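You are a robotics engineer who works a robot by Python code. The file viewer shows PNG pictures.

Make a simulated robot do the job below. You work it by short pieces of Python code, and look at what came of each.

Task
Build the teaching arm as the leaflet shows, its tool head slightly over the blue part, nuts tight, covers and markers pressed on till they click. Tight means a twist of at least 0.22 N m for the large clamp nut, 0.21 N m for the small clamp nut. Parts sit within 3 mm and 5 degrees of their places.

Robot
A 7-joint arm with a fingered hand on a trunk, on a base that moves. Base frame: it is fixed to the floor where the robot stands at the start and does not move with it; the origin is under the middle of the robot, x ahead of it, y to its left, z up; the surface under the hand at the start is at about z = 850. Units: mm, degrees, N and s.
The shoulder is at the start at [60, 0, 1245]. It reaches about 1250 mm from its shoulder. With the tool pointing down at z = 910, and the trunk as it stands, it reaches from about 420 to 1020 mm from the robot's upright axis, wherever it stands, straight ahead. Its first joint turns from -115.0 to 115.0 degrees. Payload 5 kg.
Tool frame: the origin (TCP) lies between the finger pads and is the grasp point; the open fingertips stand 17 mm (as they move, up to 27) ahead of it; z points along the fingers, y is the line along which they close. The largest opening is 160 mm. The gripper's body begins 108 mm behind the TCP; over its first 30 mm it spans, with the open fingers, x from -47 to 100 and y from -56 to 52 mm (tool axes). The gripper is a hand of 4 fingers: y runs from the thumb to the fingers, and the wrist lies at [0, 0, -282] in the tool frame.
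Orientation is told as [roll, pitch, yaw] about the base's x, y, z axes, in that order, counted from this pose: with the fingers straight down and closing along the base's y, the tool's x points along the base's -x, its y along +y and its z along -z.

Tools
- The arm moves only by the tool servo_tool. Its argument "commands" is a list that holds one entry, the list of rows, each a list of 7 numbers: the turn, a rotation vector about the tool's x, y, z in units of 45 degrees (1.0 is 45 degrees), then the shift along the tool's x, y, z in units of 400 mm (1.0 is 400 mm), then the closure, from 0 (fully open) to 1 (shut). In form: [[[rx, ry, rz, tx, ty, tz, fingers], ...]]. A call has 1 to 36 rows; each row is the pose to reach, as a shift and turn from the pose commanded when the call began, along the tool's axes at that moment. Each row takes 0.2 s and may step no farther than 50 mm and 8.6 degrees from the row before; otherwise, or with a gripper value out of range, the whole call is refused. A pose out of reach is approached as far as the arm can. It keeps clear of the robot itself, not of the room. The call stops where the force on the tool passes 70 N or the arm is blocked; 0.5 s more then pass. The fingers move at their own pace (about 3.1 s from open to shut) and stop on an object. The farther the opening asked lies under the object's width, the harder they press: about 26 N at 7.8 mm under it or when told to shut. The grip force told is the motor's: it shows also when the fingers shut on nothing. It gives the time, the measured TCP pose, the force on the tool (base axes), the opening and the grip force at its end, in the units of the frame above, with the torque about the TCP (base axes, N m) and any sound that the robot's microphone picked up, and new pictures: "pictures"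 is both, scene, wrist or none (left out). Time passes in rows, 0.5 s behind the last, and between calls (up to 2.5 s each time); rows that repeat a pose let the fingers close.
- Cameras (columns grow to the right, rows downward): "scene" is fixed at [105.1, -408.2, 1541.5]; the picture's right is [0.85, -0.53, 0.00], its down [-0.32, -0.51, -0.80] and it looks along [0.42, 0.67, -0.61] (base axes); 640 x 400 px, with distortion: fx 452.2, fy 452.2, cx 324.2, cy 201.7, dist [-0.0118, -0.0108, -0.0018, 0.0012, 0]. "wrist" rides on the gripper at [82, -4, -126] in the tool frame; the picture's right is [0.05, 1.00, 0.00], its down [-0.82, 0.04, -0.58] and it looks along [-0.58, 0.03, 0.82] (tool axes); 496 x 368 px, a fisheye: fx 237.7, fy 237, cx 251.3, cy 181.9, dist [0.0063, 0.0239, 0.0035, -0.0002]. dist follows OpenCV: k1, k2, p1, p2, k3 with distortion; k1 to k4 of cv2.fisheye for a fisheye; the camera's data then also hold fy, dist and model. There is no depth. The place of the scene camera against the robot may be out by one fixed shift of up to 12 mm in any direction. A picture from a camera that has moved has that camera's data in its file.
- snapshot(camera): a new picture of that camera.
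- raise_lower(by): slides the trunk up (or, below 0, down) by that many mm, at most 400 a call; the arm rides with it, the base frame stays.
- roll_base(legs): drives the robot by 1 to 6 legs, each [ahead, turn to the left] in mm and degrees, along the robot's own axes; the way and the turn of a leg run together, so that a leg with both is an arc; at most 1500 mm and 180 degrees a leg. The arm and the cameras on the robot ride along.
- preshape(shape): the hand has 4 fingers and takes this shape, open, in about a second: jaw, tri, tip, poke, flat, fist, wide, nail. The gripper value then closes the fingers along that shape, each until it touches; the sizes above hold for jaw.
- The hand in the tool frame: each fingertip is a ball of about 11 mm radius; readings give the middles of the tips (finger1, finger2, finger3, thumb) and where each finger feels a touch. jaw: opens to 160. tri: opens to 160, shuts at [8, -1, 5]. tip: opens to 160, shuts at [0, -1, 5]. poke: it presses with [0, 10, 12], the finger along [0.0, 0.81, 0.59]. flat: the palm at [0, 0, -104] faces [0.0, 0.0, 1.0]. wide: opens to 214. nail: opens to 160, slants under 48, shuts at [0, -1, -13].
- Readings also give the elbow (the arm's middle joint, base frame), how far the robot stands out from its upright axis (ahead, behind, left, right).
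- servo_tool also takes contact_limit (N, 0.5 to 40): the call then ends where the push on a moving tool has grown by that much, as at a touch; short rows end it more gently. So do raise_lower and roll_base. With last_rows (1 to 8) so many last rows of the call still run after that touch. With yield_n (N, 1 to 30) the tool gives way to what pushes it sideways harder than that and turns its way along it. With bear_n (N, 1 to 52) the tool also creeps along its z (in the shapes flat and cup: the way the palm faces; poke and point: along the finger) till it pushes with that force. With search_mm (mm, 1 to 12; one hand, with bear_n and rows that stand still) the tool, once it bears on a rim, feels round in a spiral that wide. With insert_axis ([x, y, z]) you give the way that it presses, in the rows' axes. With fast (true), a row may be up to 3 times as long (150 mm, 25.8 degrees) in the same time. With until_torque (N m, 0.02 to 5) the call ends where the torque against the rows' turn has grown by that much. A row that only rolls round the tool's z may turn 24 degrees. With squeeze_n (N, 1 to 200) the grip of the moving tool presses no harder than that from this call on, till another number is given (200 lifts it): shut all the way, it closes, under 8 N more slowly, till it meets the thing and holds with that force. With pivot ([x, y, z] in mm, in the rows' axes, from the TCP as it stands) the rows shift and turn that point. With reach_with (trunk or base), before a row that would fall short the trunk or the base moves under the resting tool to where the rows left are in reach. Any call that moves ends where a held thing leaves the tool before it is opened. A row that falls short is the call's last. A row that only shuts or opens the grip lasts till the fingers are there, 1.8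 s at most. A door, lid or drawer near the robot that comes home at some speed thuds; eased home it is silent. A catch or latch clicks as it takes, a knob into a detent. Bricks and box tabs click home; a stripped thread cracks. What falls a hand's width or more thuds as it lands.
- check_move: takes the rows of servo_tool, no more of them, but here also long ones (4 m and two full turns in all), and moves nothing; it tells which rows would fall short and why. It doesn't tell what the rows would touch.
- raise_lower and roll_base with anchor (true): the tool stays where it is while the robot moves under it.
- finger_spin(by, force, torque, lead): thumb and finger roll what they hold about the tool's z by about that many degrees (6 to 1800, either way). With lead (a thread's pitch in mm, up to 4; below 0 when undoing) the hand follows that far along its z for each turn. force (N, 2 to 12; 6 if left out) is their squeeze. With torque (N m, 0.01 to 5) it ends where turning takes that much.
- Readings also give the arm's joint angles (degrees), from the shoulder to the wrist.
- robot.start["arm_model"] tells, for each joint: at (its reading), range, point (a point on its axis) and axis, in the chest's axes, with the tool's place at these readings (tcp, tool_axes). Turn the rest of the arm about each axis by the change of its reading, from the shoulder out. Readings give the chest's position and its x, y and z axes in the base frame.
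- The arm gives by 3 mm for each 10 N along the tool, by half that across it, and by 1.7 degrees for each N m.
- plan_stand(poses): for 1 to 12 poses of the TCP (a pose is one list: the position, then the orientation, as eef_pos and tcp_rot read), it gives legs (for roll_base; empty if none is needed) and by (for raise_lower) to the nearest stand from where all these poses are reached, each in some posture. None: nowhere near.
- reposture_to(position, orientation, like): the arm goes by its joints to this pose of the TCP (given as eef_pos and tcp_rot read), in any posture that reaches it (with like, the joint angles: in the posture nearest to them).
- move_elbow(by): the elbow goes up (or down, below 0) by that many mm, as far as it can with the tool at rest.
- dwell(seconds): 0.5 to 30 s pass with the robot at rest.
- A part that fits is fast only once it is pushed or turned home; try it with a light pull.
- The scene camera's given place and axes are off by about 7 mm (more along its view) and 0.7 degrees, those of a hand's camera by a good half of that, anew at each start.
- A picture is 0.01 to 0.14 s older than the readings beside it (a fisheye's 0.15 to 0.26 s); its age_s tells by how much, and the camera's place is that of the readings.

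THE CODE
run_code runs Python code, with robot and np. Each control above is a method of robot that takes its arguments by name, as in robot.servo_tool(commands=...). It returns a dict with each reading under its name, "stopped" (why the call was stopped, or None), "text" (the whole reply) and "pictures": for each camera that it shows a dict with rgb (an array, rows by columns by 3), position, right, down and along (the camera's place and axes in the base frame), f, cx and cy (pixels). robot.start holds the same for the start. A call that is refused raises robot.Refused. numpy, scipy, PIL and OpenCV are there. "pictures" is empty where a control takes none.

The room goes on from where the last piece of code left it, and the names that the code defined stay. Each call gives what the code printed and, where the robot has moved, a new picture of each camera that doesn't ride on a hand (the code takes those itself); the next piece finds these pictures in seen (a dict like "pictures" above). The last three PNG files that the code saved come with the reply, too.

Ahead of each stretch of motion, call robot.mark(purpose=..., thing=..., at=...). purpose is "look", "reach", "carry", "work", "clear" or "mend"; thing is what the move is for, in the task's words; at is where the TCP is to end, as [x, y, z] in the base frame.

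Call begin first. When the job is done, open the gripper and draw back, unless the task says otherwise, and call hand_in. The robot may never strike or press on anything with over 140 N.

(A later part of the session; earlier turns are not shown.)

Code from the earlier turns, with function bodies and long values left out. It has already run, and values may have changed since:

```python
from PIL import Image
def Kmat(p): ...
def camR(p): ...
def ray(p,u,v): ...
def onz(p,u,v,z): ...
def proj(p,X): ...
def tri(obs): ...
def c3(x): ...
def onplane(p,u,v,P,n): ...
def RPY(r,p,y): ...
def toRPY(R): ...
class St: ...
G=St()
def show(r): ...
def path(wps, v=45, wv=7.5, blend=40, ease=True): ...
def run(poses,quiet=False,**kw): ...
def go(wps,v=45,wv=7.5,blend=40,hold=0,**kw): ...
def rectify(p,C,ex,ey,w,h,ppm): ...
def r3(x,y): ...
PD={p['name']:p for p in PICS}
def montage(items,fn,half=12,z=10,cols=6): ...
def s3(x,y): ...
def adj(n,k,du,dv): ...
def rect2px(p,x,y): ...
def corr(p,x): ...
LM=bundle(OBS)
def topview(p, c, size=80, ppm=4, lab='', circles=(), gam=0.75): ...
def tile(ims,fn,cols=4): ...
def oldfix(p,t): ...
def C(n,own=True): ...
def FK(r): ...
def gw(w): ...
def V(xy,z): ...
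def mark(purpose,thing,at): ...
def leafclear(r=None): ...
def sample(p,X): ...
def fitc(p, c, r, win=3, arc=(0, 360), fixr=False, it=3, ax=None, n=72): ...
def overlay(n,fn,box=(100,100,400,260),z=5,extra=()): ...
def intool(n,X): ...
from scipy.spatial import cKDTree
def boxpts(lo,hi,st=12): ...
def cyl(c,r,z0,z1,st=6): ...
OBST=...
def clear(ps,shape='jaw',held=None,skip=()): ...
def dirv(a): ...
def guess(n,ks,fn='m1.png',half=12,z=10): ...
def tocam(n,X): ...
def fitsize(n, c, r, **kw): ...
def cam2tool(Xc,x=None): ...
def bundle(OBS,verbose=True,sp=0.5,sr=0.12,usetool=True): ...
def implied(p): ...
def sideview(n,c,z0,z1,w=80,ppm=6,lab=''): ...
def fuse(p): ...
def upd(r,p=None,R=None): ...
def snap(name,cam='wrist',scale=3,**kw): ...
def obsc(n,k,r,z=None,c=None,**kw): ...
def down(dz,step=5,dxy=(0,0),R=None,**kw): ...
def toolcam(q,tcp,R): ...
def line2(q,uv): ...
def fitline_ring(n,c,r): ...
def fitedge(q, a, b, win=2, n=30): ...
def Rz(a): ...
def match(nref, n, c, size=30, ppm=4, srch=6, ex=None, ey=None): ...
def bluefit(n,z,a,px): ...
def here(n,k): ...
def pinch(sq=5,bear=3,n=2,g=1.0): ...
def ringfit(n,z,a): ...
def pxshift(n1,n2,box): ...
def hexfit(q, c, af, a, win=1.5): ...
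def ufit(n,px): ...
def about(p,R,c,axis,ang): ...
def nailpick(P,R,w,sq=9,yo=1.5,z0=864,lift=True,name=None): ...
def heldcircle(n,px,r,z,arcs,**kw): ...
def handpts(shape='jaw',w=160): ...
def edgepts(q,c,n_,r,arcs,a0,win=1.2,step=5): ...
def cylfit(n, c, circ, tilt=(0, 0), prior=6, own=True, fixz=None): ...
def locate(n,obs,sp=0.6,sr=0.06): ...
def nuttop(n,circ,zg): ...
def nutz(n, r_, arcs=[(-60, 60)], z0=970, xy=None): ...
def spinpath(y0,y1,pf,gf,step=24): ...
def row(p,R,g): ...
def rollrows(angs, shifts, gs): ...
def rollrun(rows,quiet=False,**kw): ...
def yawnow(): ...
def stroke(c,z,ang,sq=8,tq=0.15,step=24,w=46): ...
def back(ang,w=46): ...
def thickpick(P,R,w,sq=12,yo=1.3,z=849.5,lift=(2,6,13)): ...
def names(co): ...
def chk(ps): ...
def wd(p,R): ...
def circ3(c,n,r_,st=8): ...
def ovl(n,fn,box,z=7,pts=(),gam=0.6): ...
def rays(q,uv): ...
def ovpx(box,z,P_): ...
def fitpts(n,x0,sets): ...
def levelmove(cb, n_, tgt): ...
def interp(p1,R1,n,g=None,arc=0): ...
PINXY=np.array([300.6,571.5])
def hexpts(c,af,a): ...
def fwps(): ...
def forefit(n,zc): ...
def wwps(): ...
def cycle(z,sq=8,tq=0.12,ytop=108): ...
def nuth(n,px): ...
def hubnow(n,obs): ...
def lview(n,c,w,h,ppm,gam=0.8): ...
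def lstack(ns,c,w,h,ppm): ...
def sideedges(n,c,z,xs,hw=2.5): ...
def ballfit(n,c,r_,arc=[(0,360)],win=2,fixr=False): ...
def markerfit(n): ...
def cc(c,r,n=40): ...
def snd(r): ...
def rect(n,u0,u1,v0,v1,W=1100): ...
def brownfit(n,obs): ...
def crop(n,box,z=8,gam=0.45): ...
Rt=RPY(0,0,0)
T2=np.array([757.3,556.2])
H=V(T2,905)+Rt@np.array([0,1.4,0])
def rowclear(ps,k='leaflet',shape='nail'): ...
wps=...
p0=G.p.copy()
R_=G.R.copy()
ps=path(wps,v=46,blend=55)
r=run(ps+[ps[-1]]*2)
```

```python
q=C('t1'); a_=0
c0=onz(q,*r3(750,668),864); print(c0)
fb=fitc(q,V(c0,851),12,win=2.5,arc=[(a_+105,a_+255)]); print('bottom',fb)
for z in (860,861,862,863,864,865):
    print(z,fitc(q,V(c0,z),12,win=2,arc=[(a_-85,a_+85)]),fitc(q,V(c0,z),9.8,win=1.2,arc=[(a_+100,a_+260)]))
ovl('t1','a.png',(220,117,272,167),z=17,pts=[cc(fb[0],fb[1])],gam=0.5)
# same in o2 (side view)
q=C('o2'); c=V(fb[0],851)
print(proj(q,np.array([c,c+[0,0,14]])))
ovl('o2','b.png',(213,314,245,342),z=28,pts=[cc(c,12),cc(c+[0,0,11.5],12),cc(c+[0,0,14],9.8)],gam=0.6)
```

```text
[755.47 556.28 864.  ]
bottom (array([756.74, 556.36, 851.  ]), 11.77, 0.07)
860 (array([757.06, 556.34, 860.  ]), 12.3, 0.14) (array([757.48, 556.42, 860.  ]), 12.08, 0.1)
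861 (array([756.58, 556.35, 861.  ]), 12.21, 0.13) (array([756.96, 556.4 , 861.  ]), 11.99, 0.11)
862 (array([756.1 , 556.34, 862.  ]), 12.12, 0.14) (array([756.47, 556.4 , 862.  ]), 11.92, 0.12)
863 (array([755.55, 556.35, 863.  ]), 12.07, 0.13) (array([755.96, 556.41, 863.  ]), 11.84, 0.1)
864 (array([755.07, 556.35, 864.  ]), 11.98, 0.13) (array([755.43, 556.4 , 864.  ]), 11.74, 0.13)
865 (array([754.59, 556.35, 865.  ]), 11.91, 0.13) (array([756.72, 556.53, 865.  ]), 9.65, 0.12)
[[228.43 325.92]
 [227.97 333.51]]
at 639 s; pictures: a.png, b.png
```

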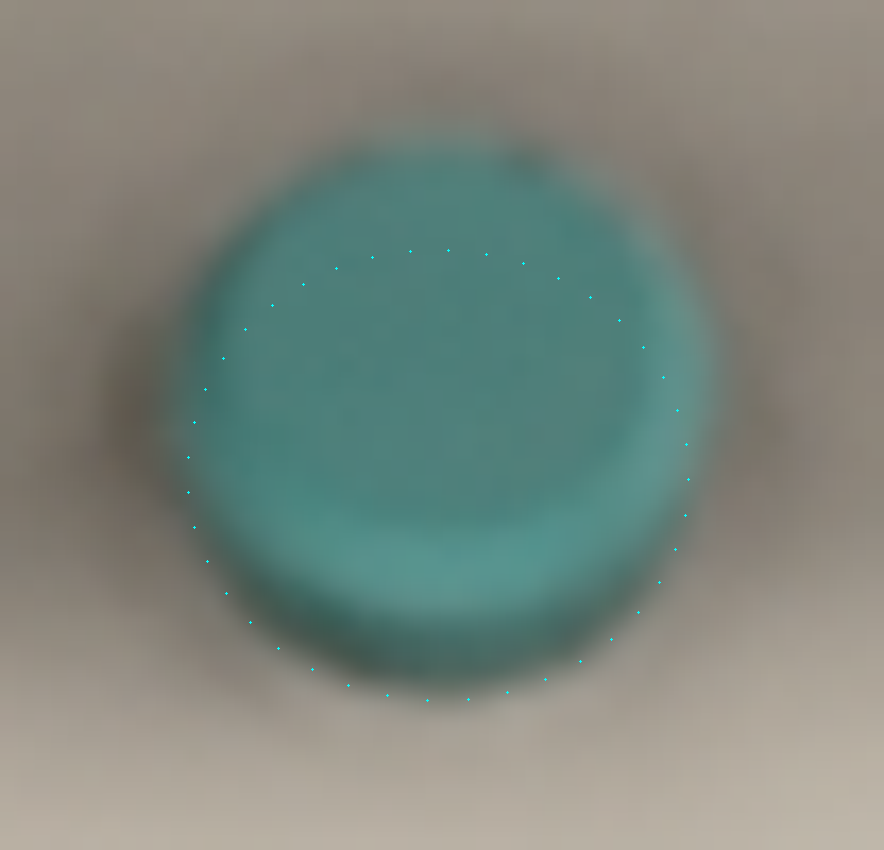

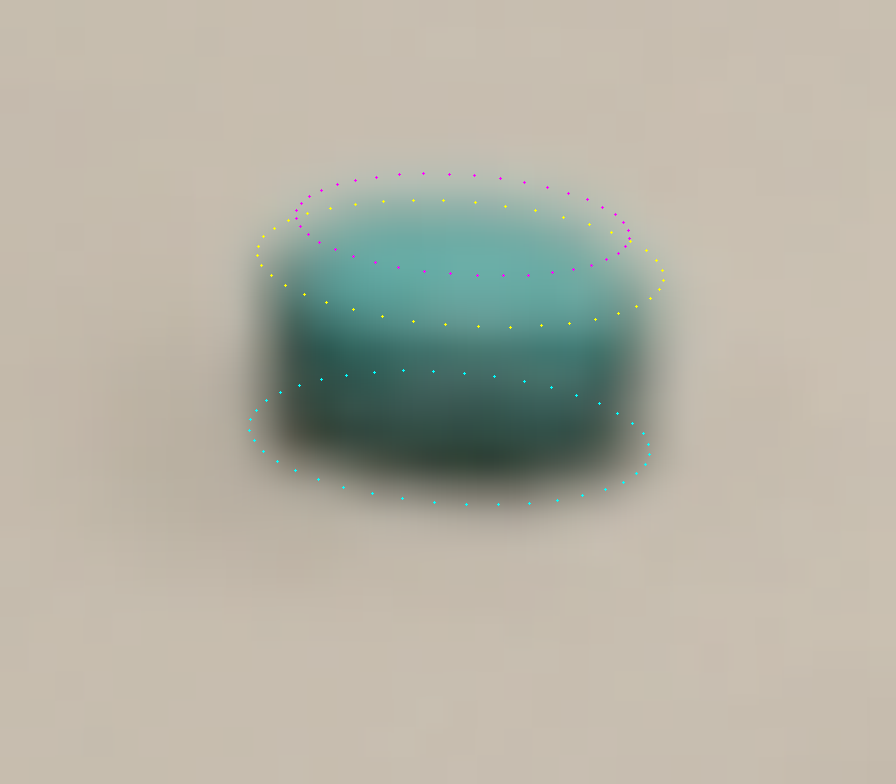

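```python
T2=np.array([756.8,556.4]); T=V(T2,860)+Rt@np.array([0,1.2,0])
ps=interp(T,Rt,6,g=gw(33)); r=run(ps,quiet=True)
r=down(G.p[2]-847,step=2.2,dxy=(T-G.p)[:2],R=Rt,contact_limit=3); print('touch',G.mp,r['stopped'] is not None,leafclear(r))
snap('t2'); q=C('t2')
f3=fitc(q,V(T2,851),12,win=2,arc=[(115,245)],fixr=True); f2=fitc(q,V(T2,861.5),12,win=2,arc=[(-60,60)],fixr=True); print(f3,f2,intool('t2',f3[0]),intool('t2',f2[0]))
```

```text
t 642.4 pos [756.0, 556.5, 848.6] rot [-0.4, 0.3, 0.4] F [-0.1, -0.5, 1.6] T [0.07, -0.06, 0.03] w 32.4 gf 0.1 stop stopped in row 6: the force on the tool changed by as much as was asked; the commanded pose now lies on the row's line, as far along as the tool got
    fingertips: [[30.2, 124.4, -14.7], [1.1, 25.3, -11.8], [-29.9, 124.3, -15.1], [-0.6, -28.7, -13.5]]
    touch: [-, [-2.4, 19.7, -1.2], -, -]
    joint angles: [-25.7, 72.2, -4.1, 68.0, 5.8, 40.3, -65.9]
    joints allow a turn about the tool's z of: [270.0, -140.0]
    stopped in row 6: the force on the tool changed by as much as was asked; the commanded pose now lies on the row's line, as far along as the tool got
touch [756.01 556.5  849.32] True [80, 101]
(array([757.42, 557.05, 851.  ]), 12.0, 0.1) (array([757.42, 557.5 , 861.5 ]), 12.0, 0.31) [-1.8  -0.05 -1.83] [ -1.77   0.35 -12.33]
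at 642 s; pictures: scene, t2.png
```

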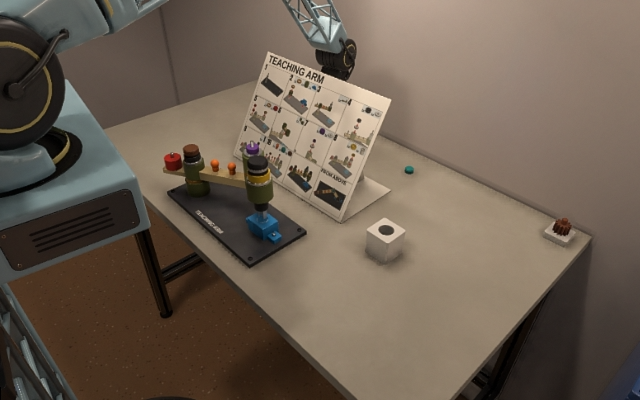

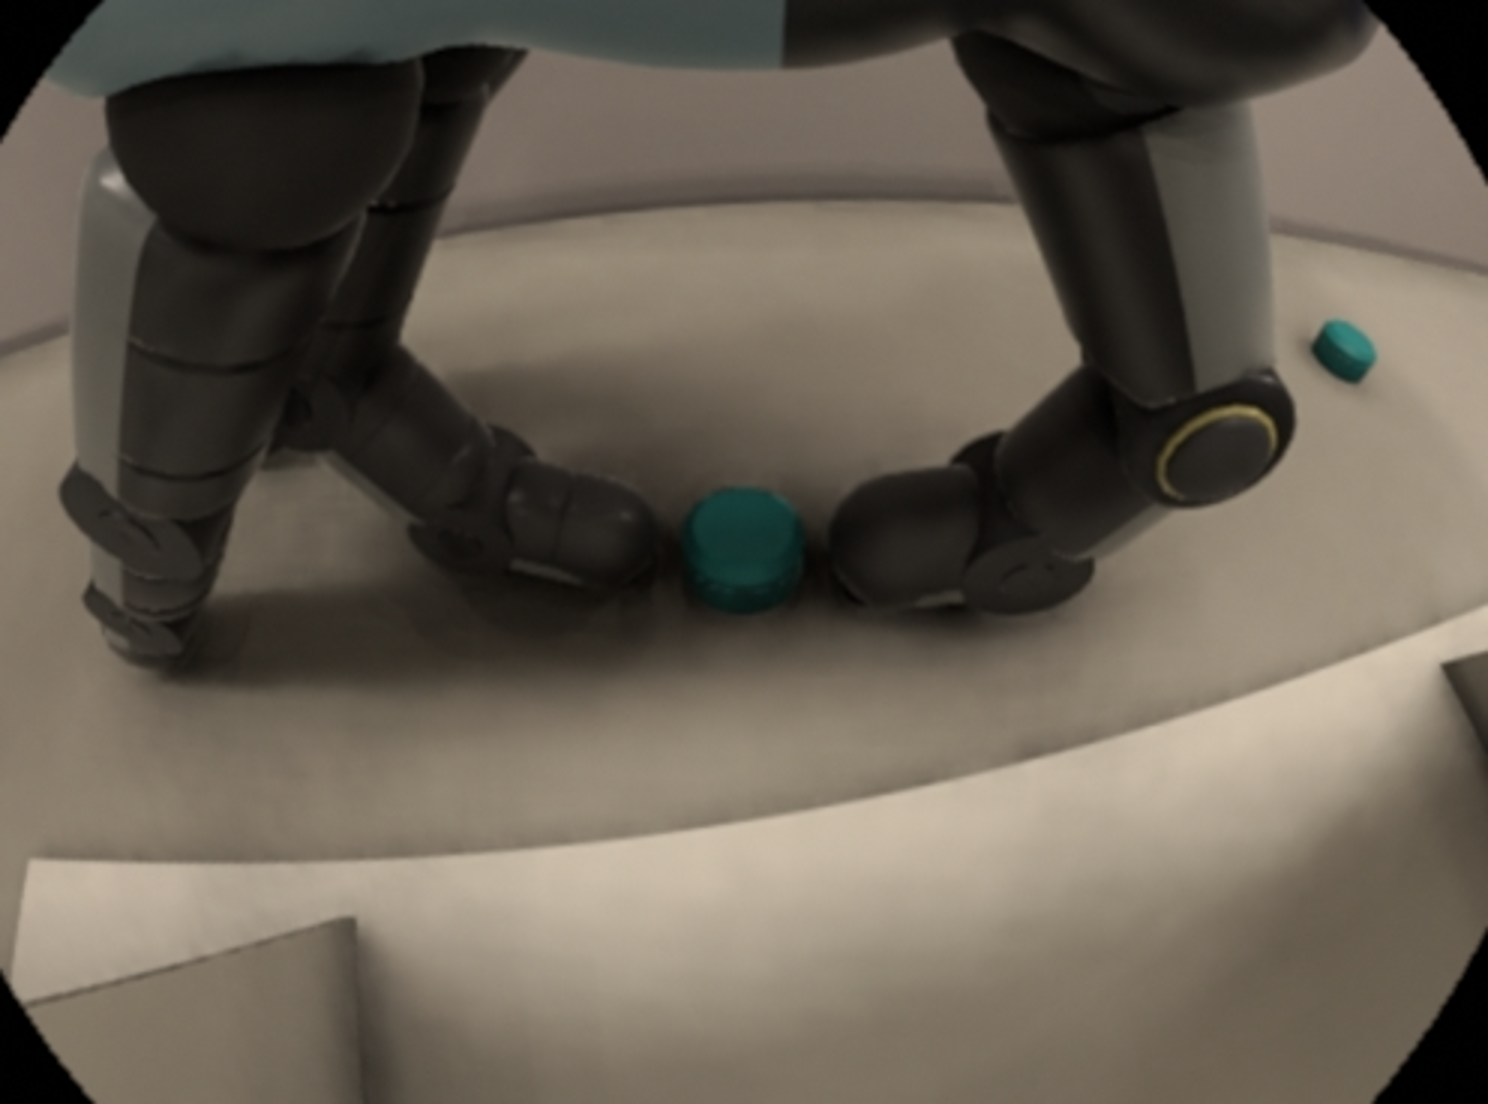

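```python
T=G.p+[1.3,0,0.3]; R_=G.R.copy()
r=run([(T,R_,G.g),(T,R_,G.g)]+[(T,R_,1.0)]*5,squeeze_n=10,bear_n=3.5)
snap('t3'); q=C('t3'); DZT=q['position'][2]-851
f3=fitc(q,V(T2,851),12,win=2.5,arc=[(115,245)],fixr=True); print(f3,intool('t3',f3[0]),DZT)
```

```text
t 644.3 pos [758.2, 558.3, 848.9] rot [0.5, 0.2, 0.5] F [-0.6, 3.5, 5.2] T [0.54, 0.01, 0.02] w 19.4 gf 10.0 stop None
    mean force: [-0.3, 0.6, 2.81]
    fingertips: [[30.7, 117.9, -8.6], [0.1, 18.4, -13.5], [-30.4, 117.1, -9.7], [-0.3, -22.6, -14.4]]
    touch: [[29.8, 117.9, 0.0], [-0.2, 10.1, -12.0], [-30.3, 117.2, -0.1], [1.0, -13.0, -13.7]]
    joint angles: [-25.3, 72.2, -3.6, 68.0, 6.1, 39.9, -66.4]
    joints allow a turn about the tool's z of: [270.0, -140.0]
(array([759.32, 557.25, 851.  ]), 12.0, 0.15) [-1.8  -0.95 -1.61] 121.15622732063525
at 644 s; pictures: scene, t3.png
```

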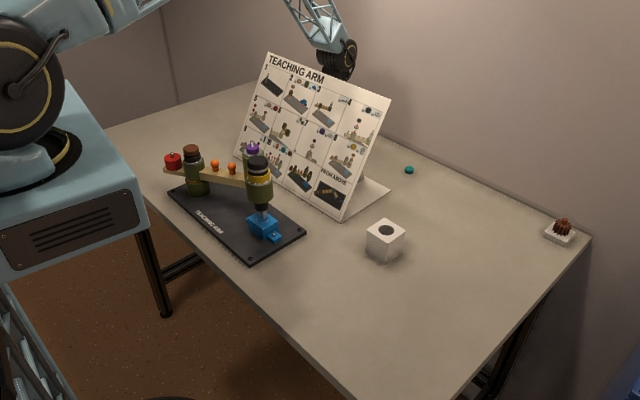

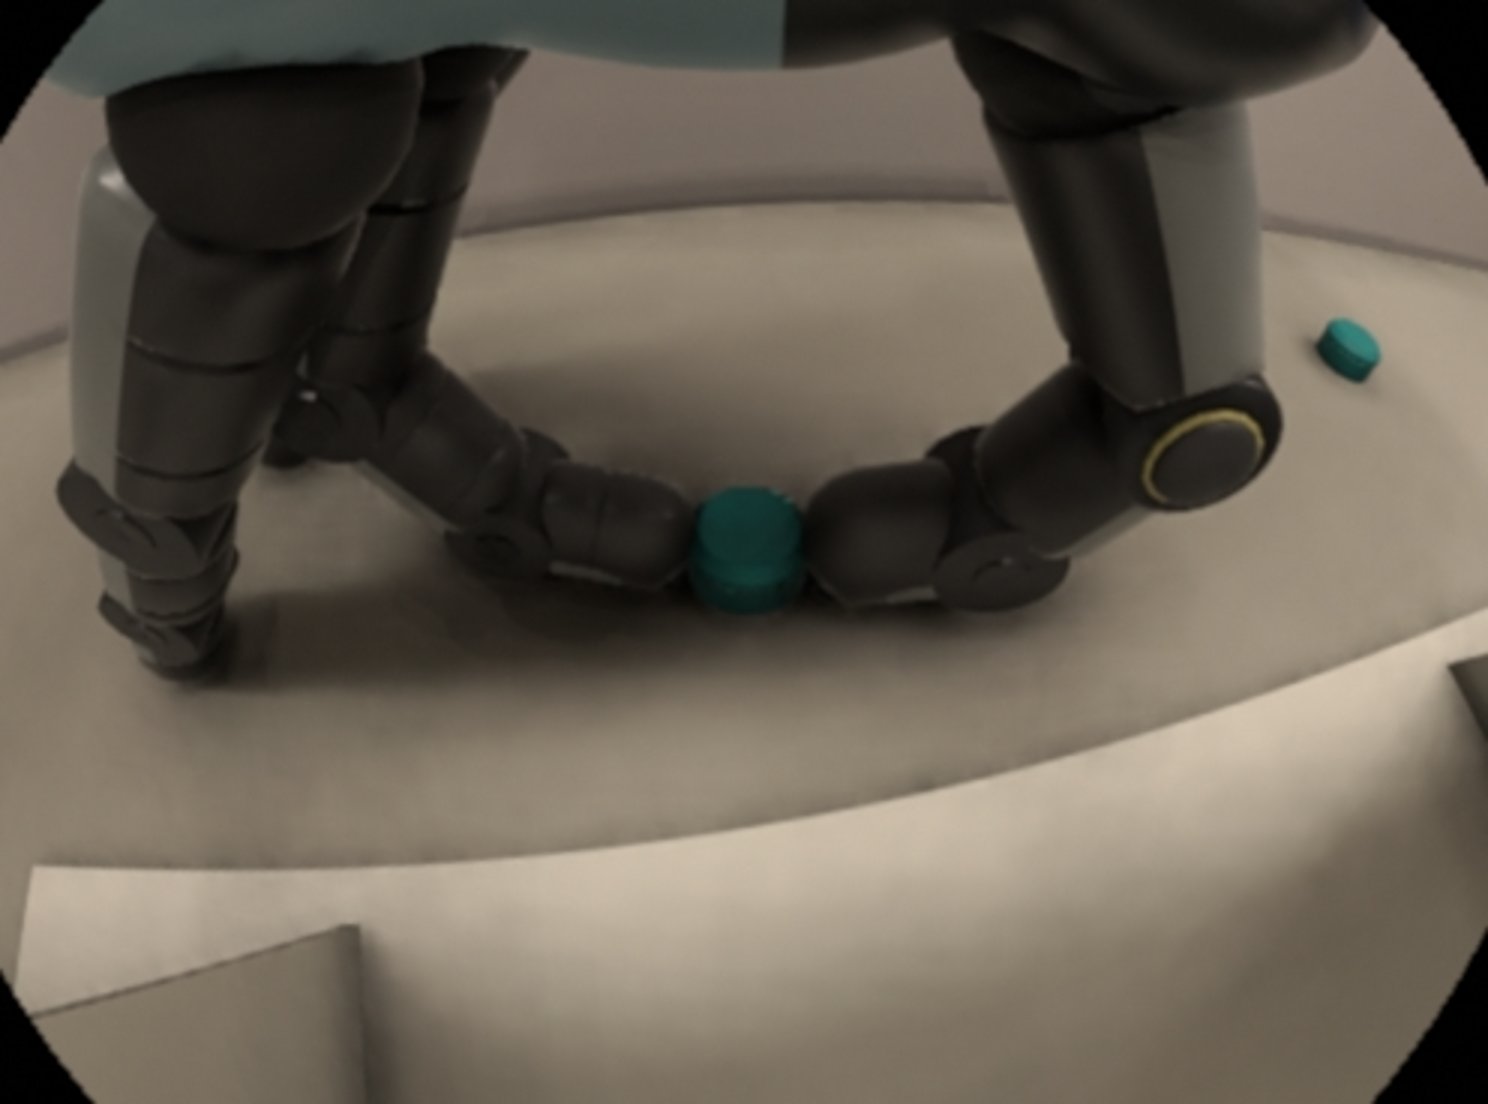

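```python
mark('carry','teal cover',V(PINXY,954))
p0=G.p.copy(); R_=G.R.copy(); Rpick=toRPY(PD['t3']['R']); print(Rpick)
r=run([(p0+[0,0,z],R_,1.0) for z in (0.5,1.2,2,3,4.5,6.5,9,13,18,22,22,22)])
snap('t4')
im=Image.new('RGB',(1600,700)); im.paste(crop('t3',(206,150,286,220),10),(0,0)); im.paste(crop('t4',(206,150,286,220),10),(800,0)); im.save('b.png')
```

```text
[0.44 0.19 0.5 ]
t 646.8 pos [757.1, 557.6, 868.9] rot [-0.4, 0.0, 0.5] F [-0.3, -0.4, 0.1] T [-0.05, -0.06, 0.02] w 18.4 gf 10.3 stop None
    mean force: [-0.14, 0.33, -0.07]
    fingertips: [[29.2, 98.1, 3.2], [-0.5, 18.4, -11.4], [-29.6, 94.8, 4.6], [-0.3, -22.6, -14.4]]
    touch: [-, [-1.1, 11.3, -11.4], -, [1.6, -12.9, -13.0]]
    joint angles: [-25.8, 70.4, -4.1, 69.1, 5.5, 40.9, -65.7]
    joints allow a turn about the tool's z of: [270.0, -140.0]
at 647 s; pictures: scene, t4.png, b.png
```

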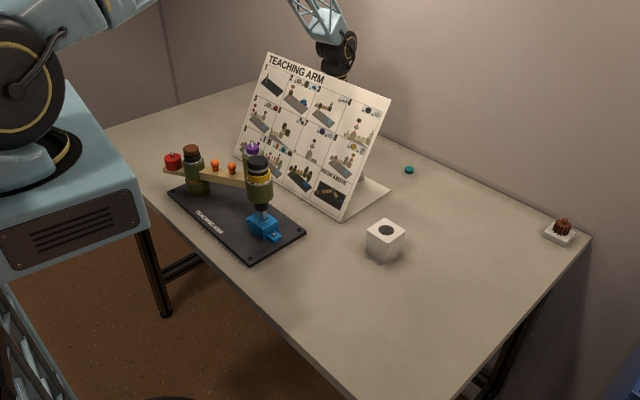

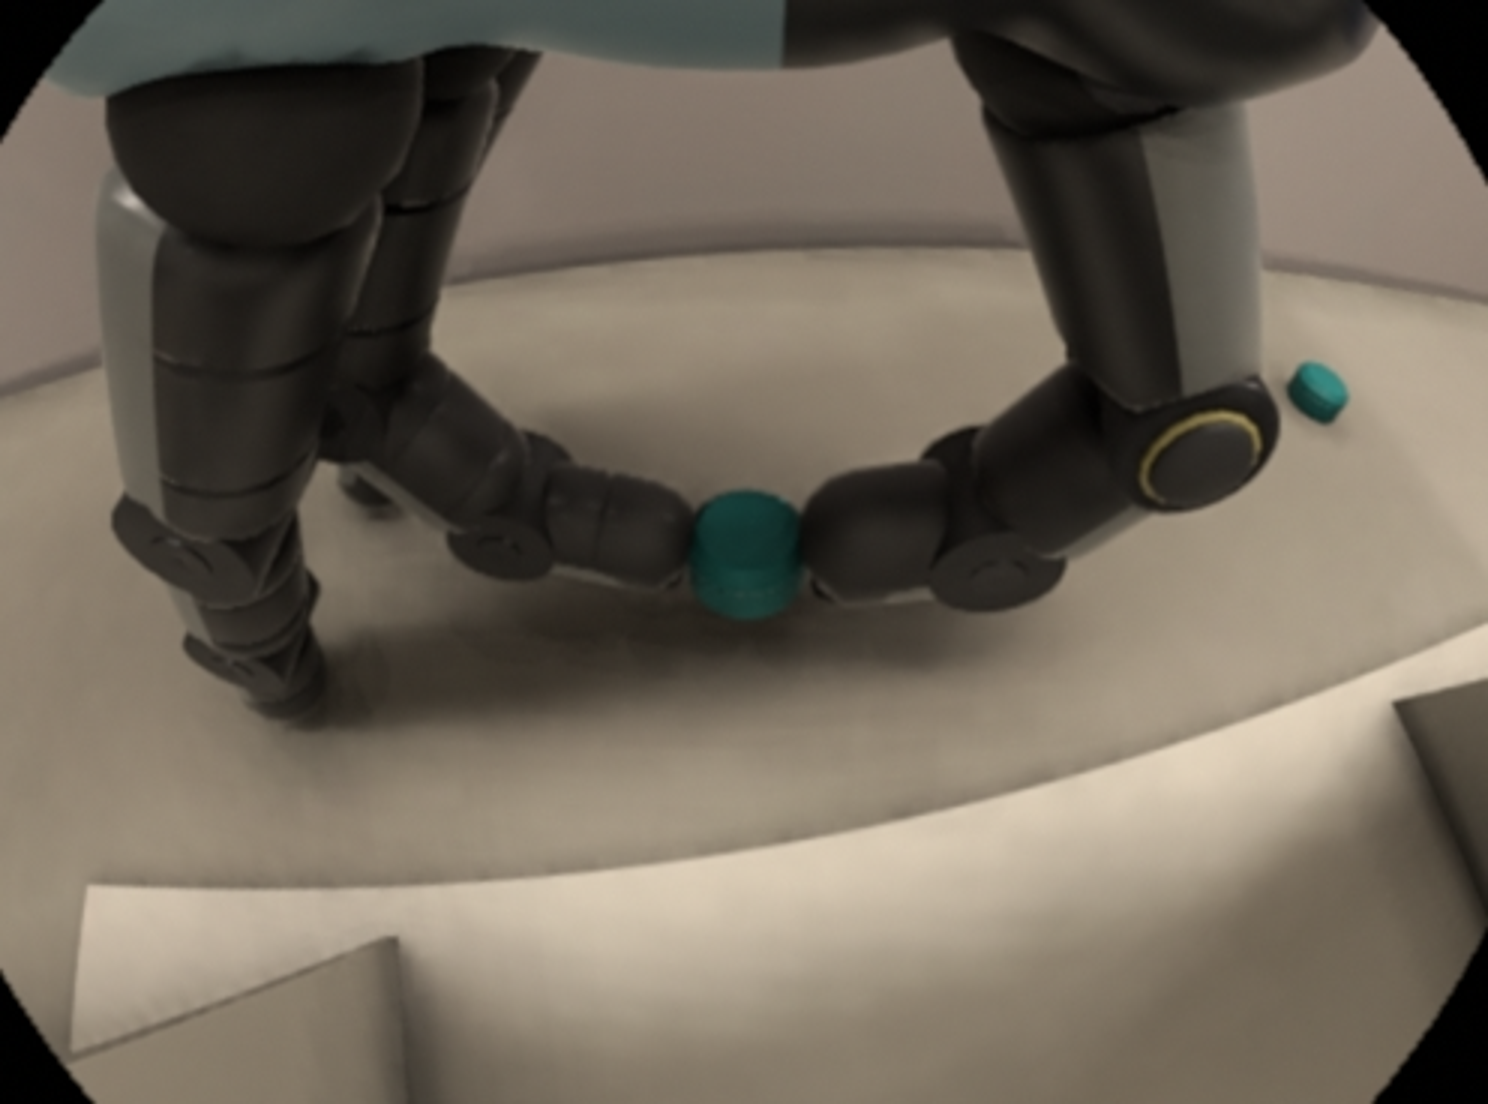

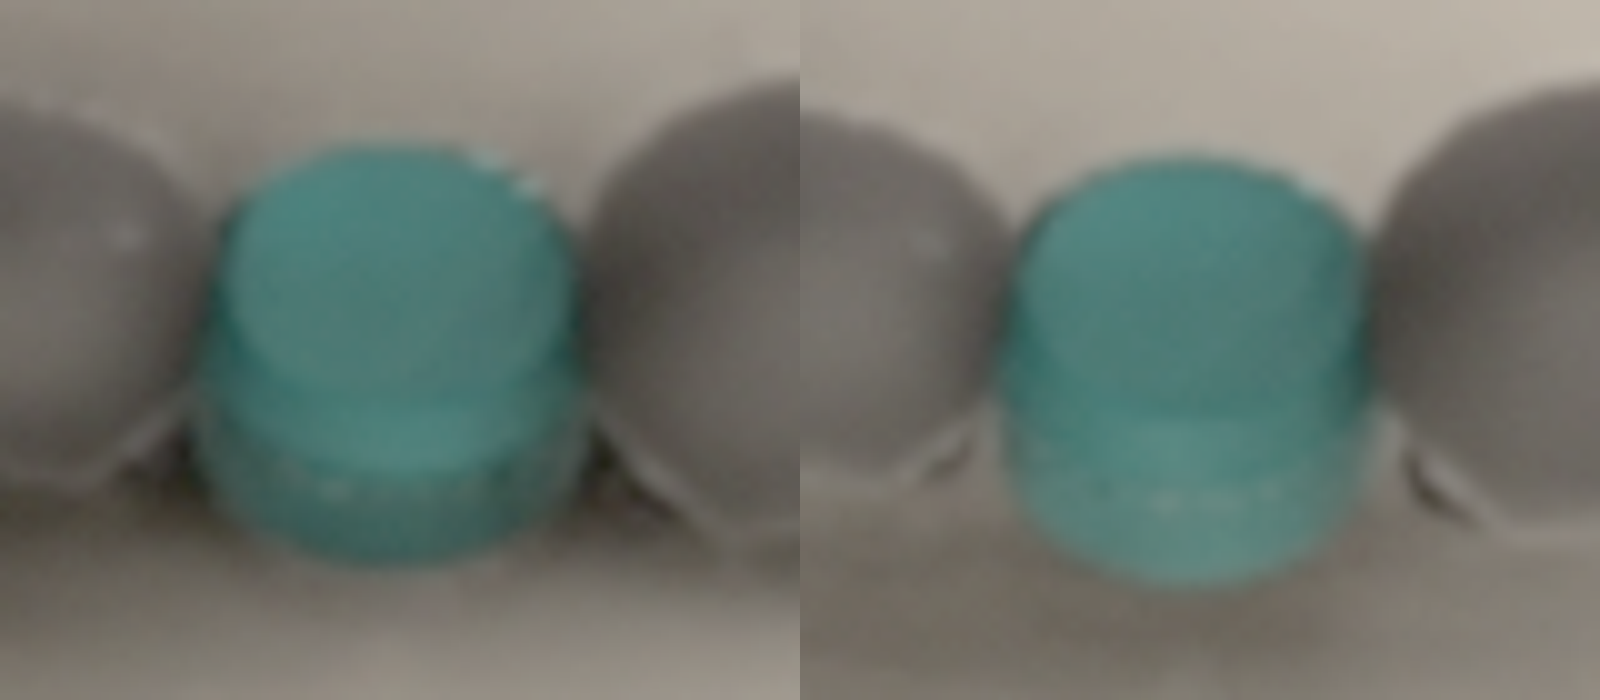

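```python
Rt2=RPY(0.4,0.2,0)
ps=path([(V((785,558),885),Rt2,1.0),(V((799,558),905),Rt2,1.0)],v=18,blend=15)
r=run(ps+[ps[-1]]*3)
snap('t5')
im=Image.new('RGB',(1600,700)); im.paste(crop('t4',(206,150,286,220),10),(0,0)); im.paste(crop('t5',(206,150,286,220),10),(800,0)); im.save('b.png')
for n in ('t3','t4','t5'):
    q=C(n); zb=q['position'][2]-DZT; c=V(PD[n]['tcp'],zb)
    a=fitc(q,c+[1.5,-1,0],12,win=2.5,arc=[(115,245)],fixr=True); b=fitc(q,c+[1.5,-1,13],9.8,win=2,arc=[(-70,70)],fixr=True)
    print(n,intool(n,a[0]),a[2],intool(n,b[0]),b[2])
```

```text
t 648.9 pos [800.3, 555.9, 906.3] rot [0.3, 0.1, 0.1] F [0.1, -0.3, -0.6] T [-0.04, 0.03, 0.03] w 18.1 gf 10.3 stop None
    mean force: [0.08, 0.2, 0.07]
    fingertips: [[29.9, 97.1, 3.7], [0.1, 18.1, -13.4], [-29.6, 94.8, 4.6], [-0.3, -24.0, -13.7]]
    touch: [-, [-1.3, 9.8, -12.3], -, [1.1, -13.3, -11.0]]
    joint angles: [-23.8, 70.9, -3.7, 61.8, 5.2, 47.4, -66.3]
    joints allow a turn about the tool's z of: [260.0, -130.0]
t3 [-1.79 -0.97 -1.61] 0.13 [ -2.25  -1.   -14.61] 0.24
t4 [-1.18 -0.84 -1.39] 0.11 [ -1.64  -0.8  -14.39] 0.27
t5 [-1.23 -0.93 -1.62] 0.02 [ -1.48  -0.62 -14.62] 0.25
at 649 s; pictures: scene, t5.png, b.png
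```

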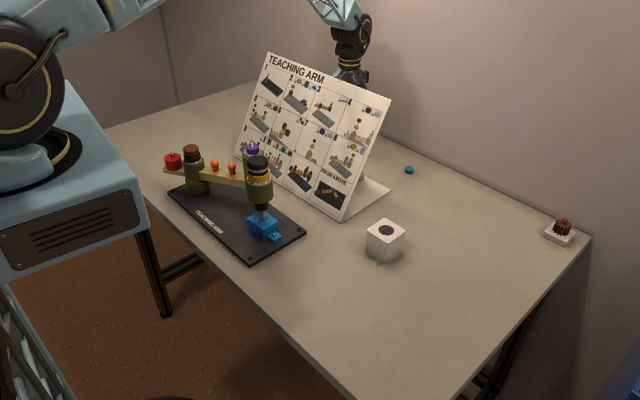

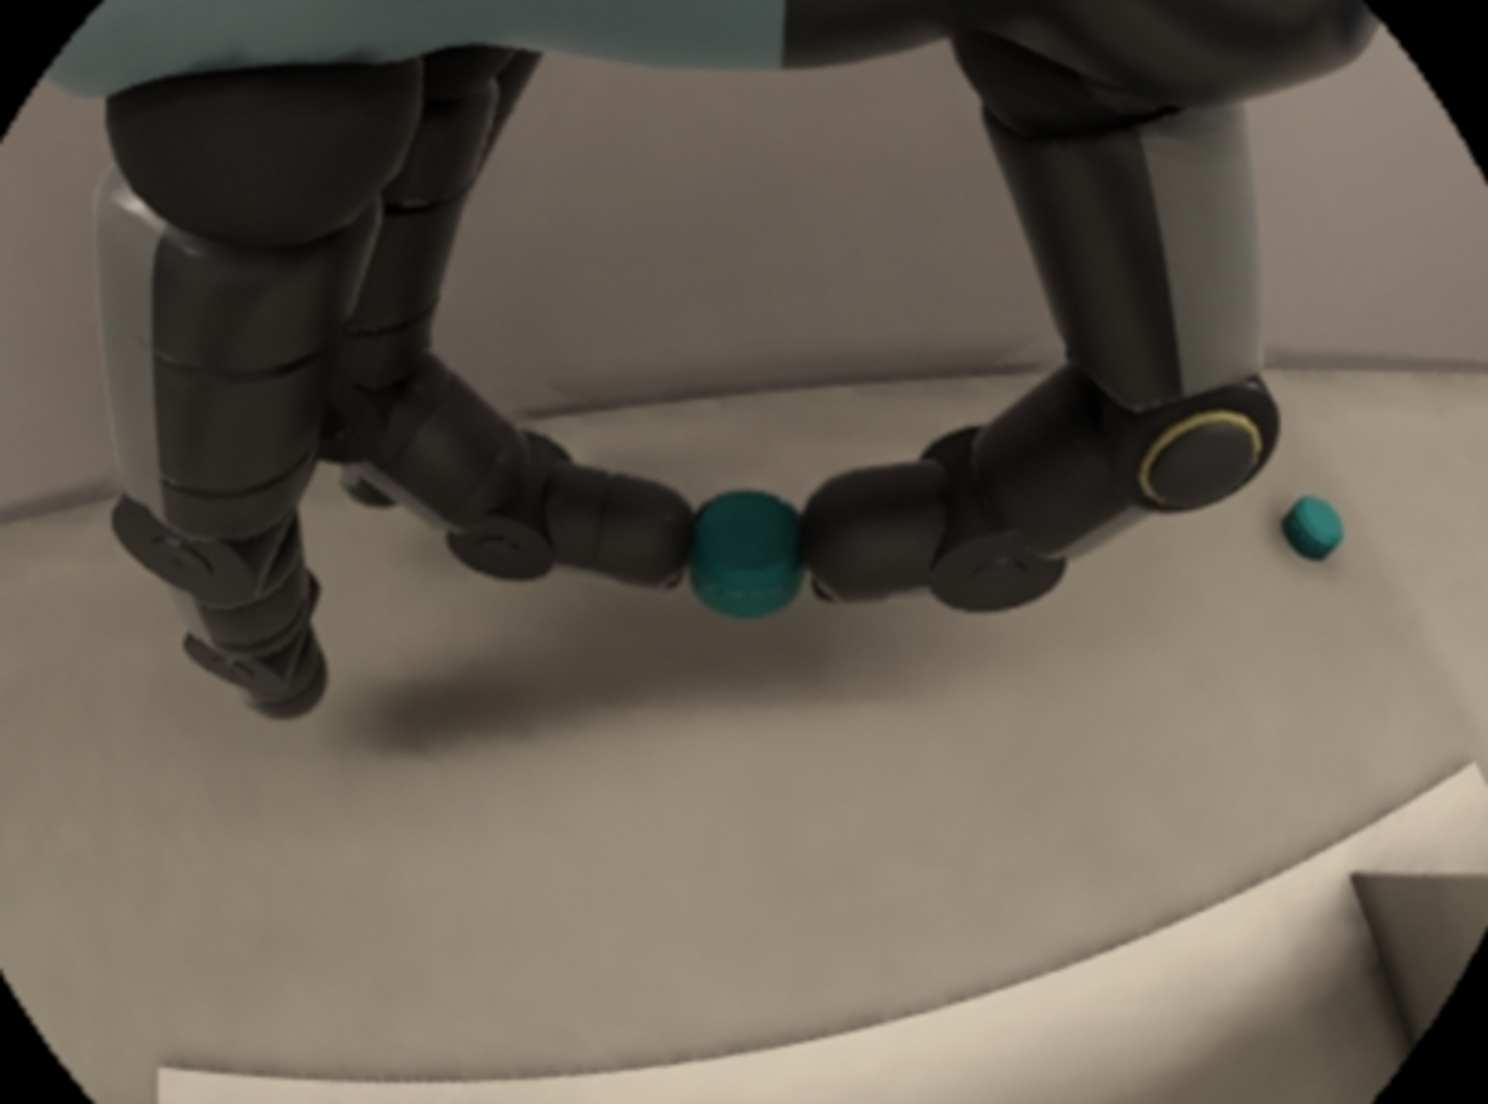

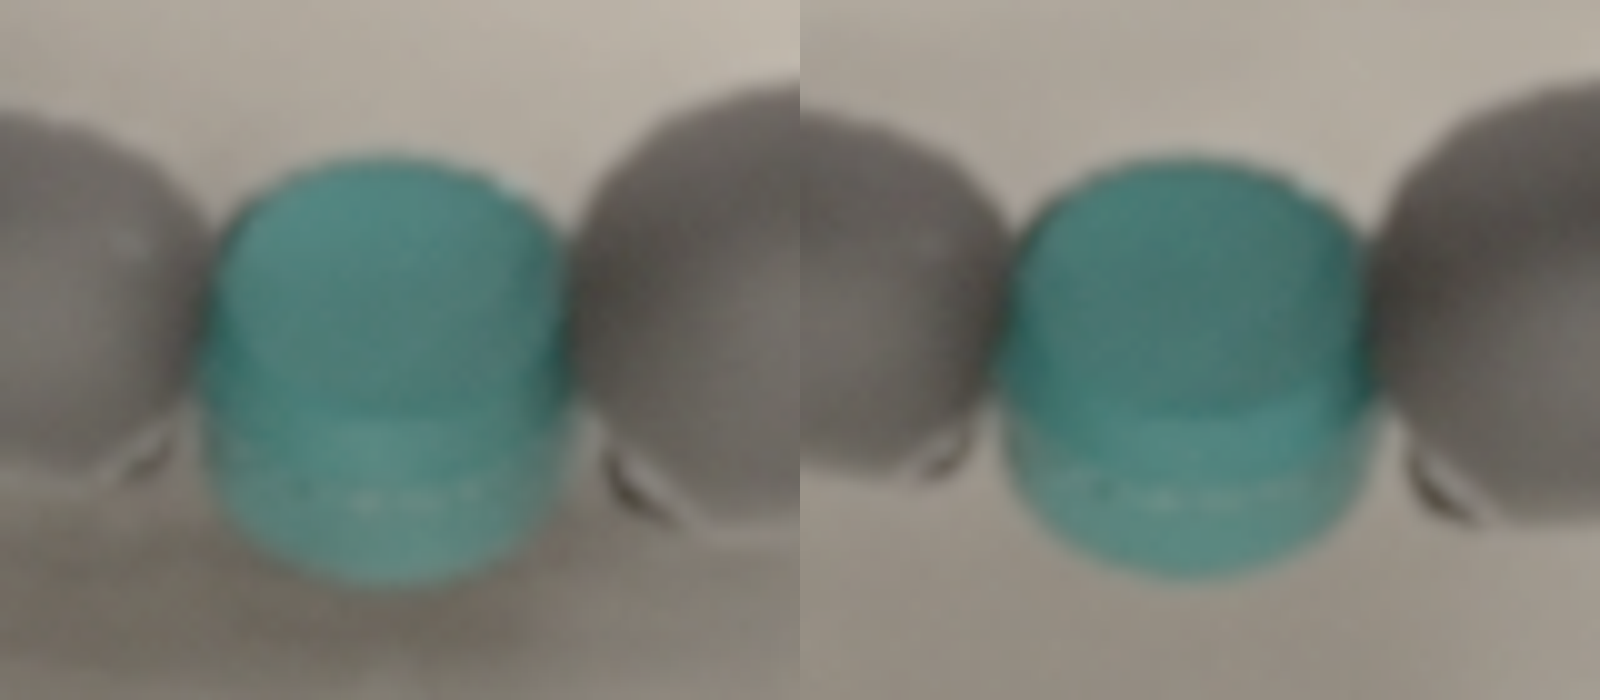

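```python
DZT+=0.9
Rp=RPY(0.4,0.2,-48.6); TP=np.array([300.4,571.8]); H=V(TP,971.5)-Rp@np.array([-1.7,-0.9,-0.7]); print(H)
wps=[(V((803,558),1150),Rt2,1.0),(V((700,558),1218),RPY(0.4,0.2,-3),1.0),(V((480,570),1190),RPY(0.4,0.2,-24),1.0),(V(H,1065),Rp,1.0),(H,Rp,1.0)]
ps=path(wps,v=42,blend=55); ps2=[(p,R,gw(20)) for p,R,g in ps]; print(len(ps),clear(ps2,'nail')); print(rowclear(ps2)); print([round(wd(p,R)) for p,R,g in ps])
assert min(rowclear(ps2))>30
r=run(ps+[ps[-1]]*3)
snap('t6')
```

```text
[299.95 573.68 970.81]
23 {'leaflet': 39, 'post': 23, 'wall': 35, 'link': 10, 'plate': 105, 'reds': 19, 'foot': 98}
[54, 39, 40, 52, 84, 108, 100, 89, 88, 91, 88, 84, 79, 79, 85, 97, 109, 121, 134, 137, 124, 108, 102]
[865, 861, 858, 857, 858, 855, 840, 815, 786, 754, 721, 688, 657, 626, 596, 568, 542, 518, 496, 482, 480, 484, 486]
t 654.2 pos [299.2, 574.7, 969.0] rot [0.6, 0.3, -48.7] F [-0.2, -0.7, -0.2] T [0.0, 0.02, -0.01] w 18.4 gf 9.8 stop None
    mean force: [-0.64, 0.3, -0.2]
    fingertips: [[29.9, 94.0, 4.7], [0.6, 17.9, -12.4], [-30.2, 93.6, 4.9], [0.1, -22.8, -14.6]]
    touch: [-, [0.2, 11.0, -11.7], -, [1.0, -13.0, -11.9]]
    joint angles: [-56.1, 40.4, -4.6, 130.0, 18.9, 9.5, -2.6]
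    joints allow a turn about the tool's z of: [220.0, -260.0]
at 654 s; pictures: scene, t6.png
```

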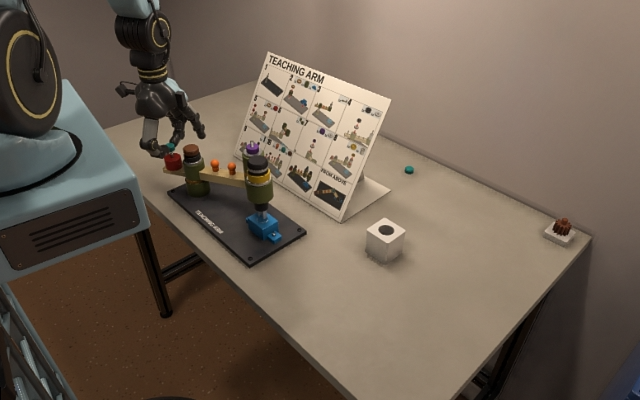

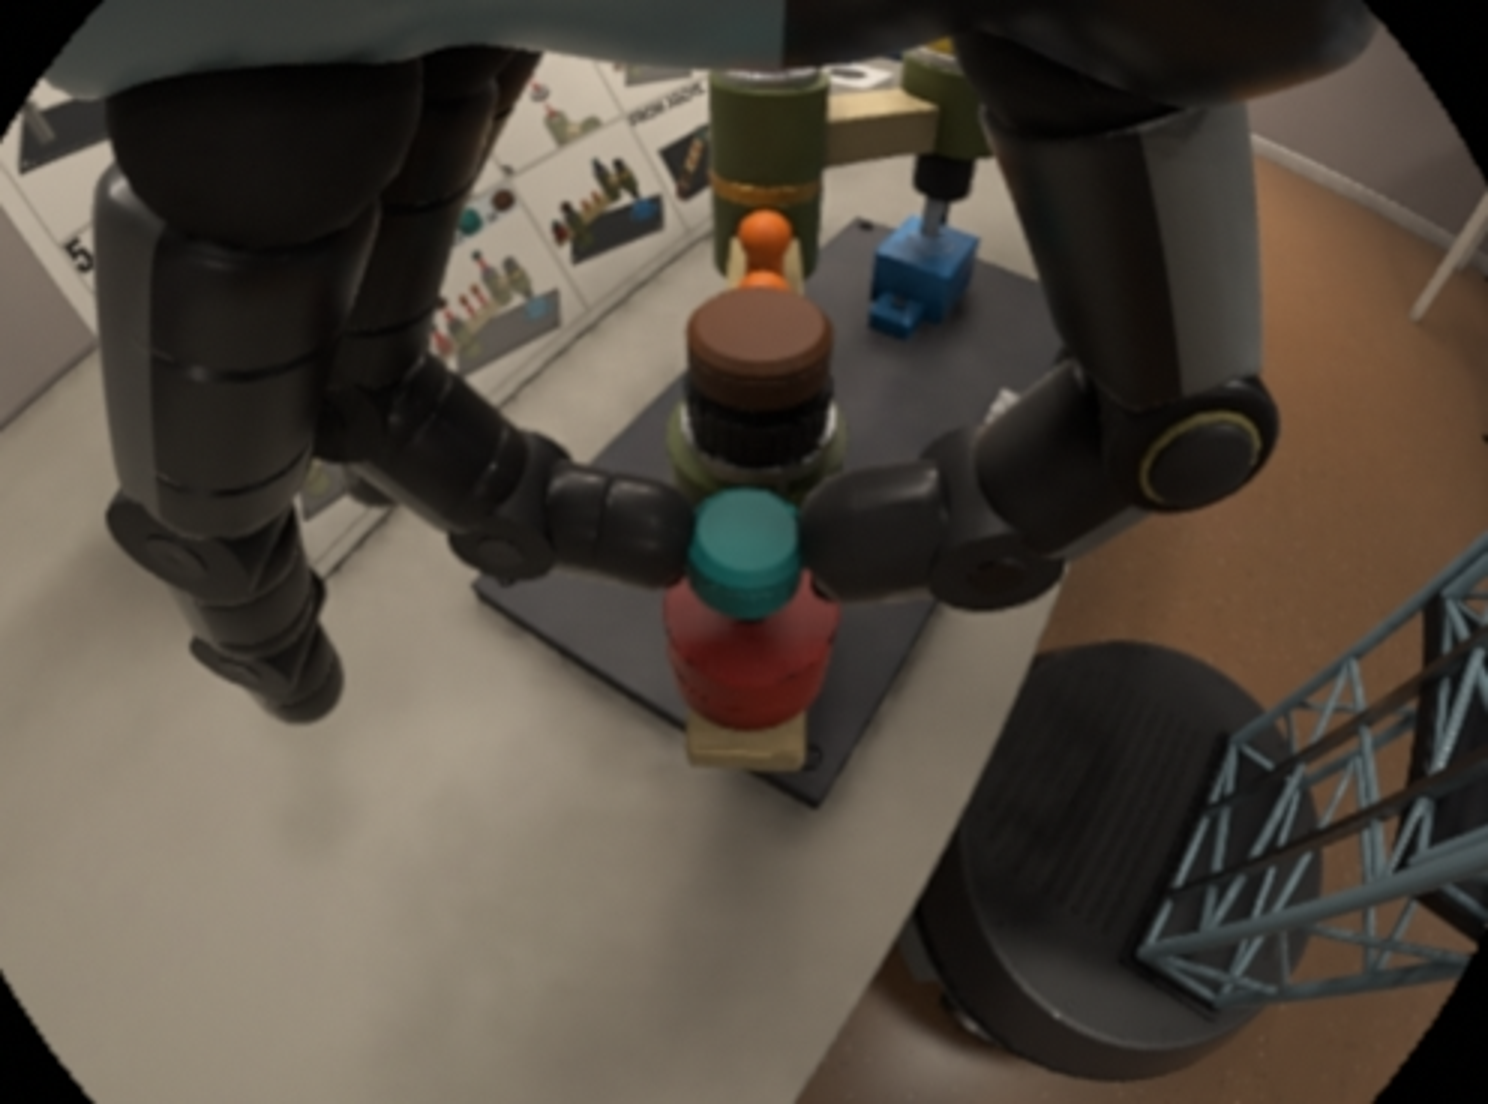

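```python
a_=-48.6
locate('q8',{'sc2':r3(472,717),'tailpin':r3(726,861),'sc3':r3(868,273)})
for n in ('q5','q6','q8'):
    q=C(n); fr=fitc(q,V(TP,951),19,win=2.5); fp=fitc(q,V(TP,961),4,win=1.2,arc=[(a_-80,a_+80)]); fh=fitc(q,V(TP,951),4.8,win=1.0,arc=[(a_+120,a_+240)]); print(n,fr,fp,fh)
q=C('q8'); ovl('q8','b.png',(232,58,277,103),z=18,pts=[cc(V(TP,951),4.8),cc(V(TP,963.4),4),cc(V(TP,951),4)],gam=0.5)
bt=fitc(q,V(LM['post'],987.5),15.75,win=2.5,arc=[(a_+100,a_+260)],fixr=True); print('brown top q8',bt)
q=hubnow('t6',{'sc1':(812,757),'sc3':(866,226)})
fr=fitc(q,V(TP,951),19,win=2,arc=[(a_+75,a_+115),(a_+245,a_+285),(a_+140,a_+220)],fixr=True); print('red',fr)
print('brown',fitc(q,V(LM['post'],987.5),15.75,win=2.5,fixr=True))
zb=q['position'][2]-DZT; c=V(G.p,zb)+G.R@np.array([-1.7,-0.9,0]); c[2]=zb
fb=fitc(q,c,12,win=2,arc=[(a_+115,a_+245)],fixr=True); ft=fitc(q,c+[0,0,13],9.8,win=2,fixr=True); print(fb,ft,intool('t6',fb[0]))
ovl('t6','a.png',(205,105,290,215),z=9,pts=[cc(fb[0],12),cc(ft[0],9.8),cc(fr[0],19)],gam=0.5)
```

```text
DP [ 0.7  -0.19  0.33  0.02 -0.02  0.02] {'sc2': np.float64(0.3), 'tailpin': np.float64(0.3), 'sc3': np.float64(0.2)}
q5 (array([299.44, 572.16, 951.  ]), 20.16, 0.2) (array([300.42, 571.53, 961.  ]), 2.53, 0.11) (array([299.66, 571.93, 951.  ]), 4.7, 0.09)
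q6 (array([299.5 , 572.27, 951.  ]), 20.19, 0.16) (array([300.64, 571.64, 961.  ]), 2.55, 0.05) (array([300.2, 571.4, 951. ]), 5.22, 0.09)
q8 (array([299.72, 572.26, 951.  ]), 20.21, 0.13) (array([300.7 , 571.89, 961.  ]), 2.68, 0.02) (array([299.77, 572.32, 951.  ]), 4.5, 0.01)
brown top q8 (array([338.6 , 528.97, 987.5 ]), 15.75, 0.03)
DP [ 1.15  0.08  0.05 -0.01  0.03  0.02] {'sc1': np.float64(0.4), 'sc3': np.float64(0.1)}
red (array([301.08, 573.45, 951.  ]), 19.0, 0.21)
brown (array([337.03, 531.36, 987.5 ]), 15.75, 0.35)
(array([300.36, 574.28, 970.4 ]), 12.0, 0.11) (array([300.62, 573.64, 983.4 ]), 9.8, 0.19) [-1.71  0.54 -0.85]
at 654 s; pictures: b.png, a.png
```

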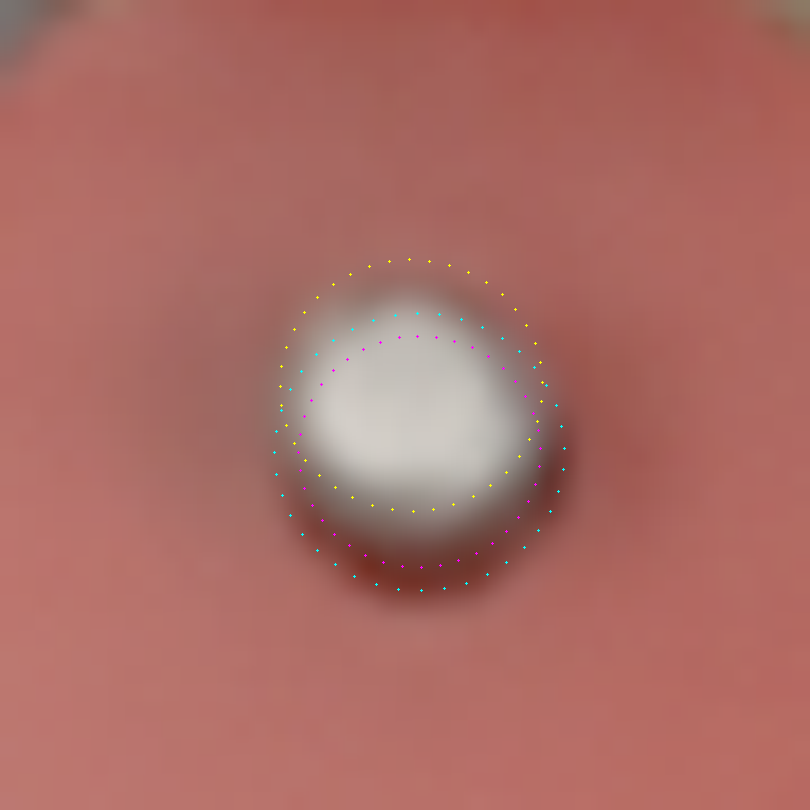

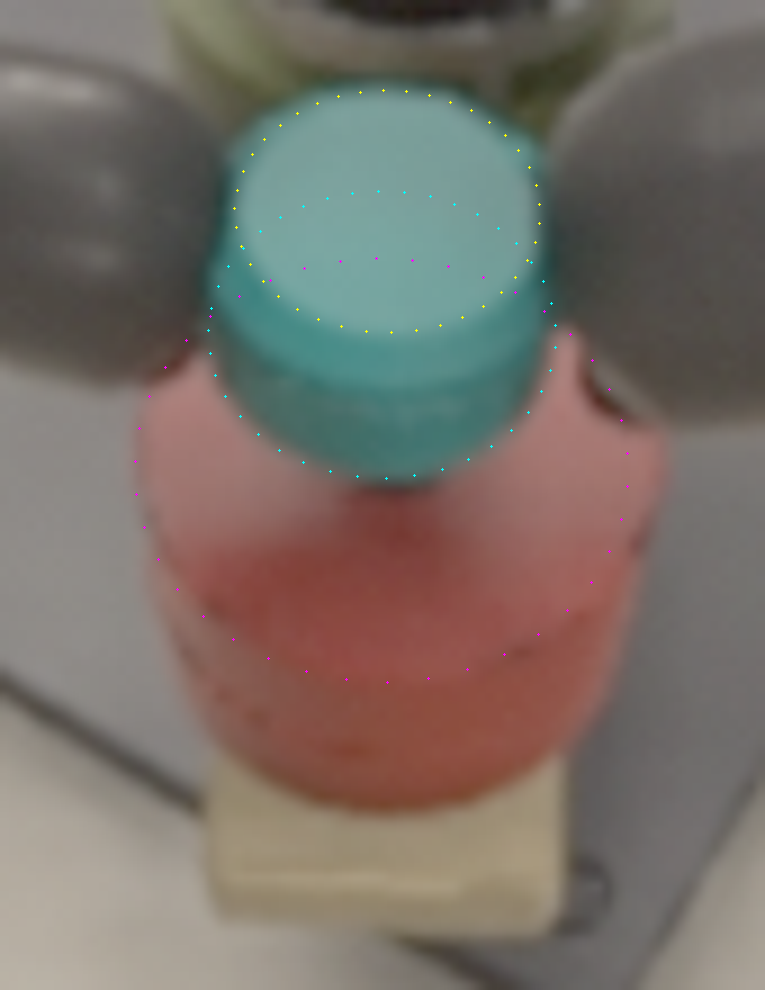

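```python
q=C('t6')
fr=fitc(q,V(TP,951),20.2,win=2,arc=[(a_+85,a_+120),(a_+240,a_+275),(a_+130,a_+230)],fixr=True); print('red',fr)
fr2=fitc(q,V(TP,933),20.2,win=2,arc=[(a_+145,a_+215)],fixr=True); print('red bottom',fr2)
ovl('t6','a.png',(205,105,290,215),z=9,pts=[cc(fb[0],12),cc(fr[0],20.2),cc(fr2[0],20.2)],gam=0.5)
print(fr[0][:2]+[0.6,-0.3]-fb[0][:2])
```

```text
red (array([301.4 , 571.92, 951.  ]), 20.2, 0.18)
red bottom (array([298.79, 574.58, 933.  ]), 20.2, 0.12)
[ 1.64 -2.66]
at 654 s; pictures: a.png
```

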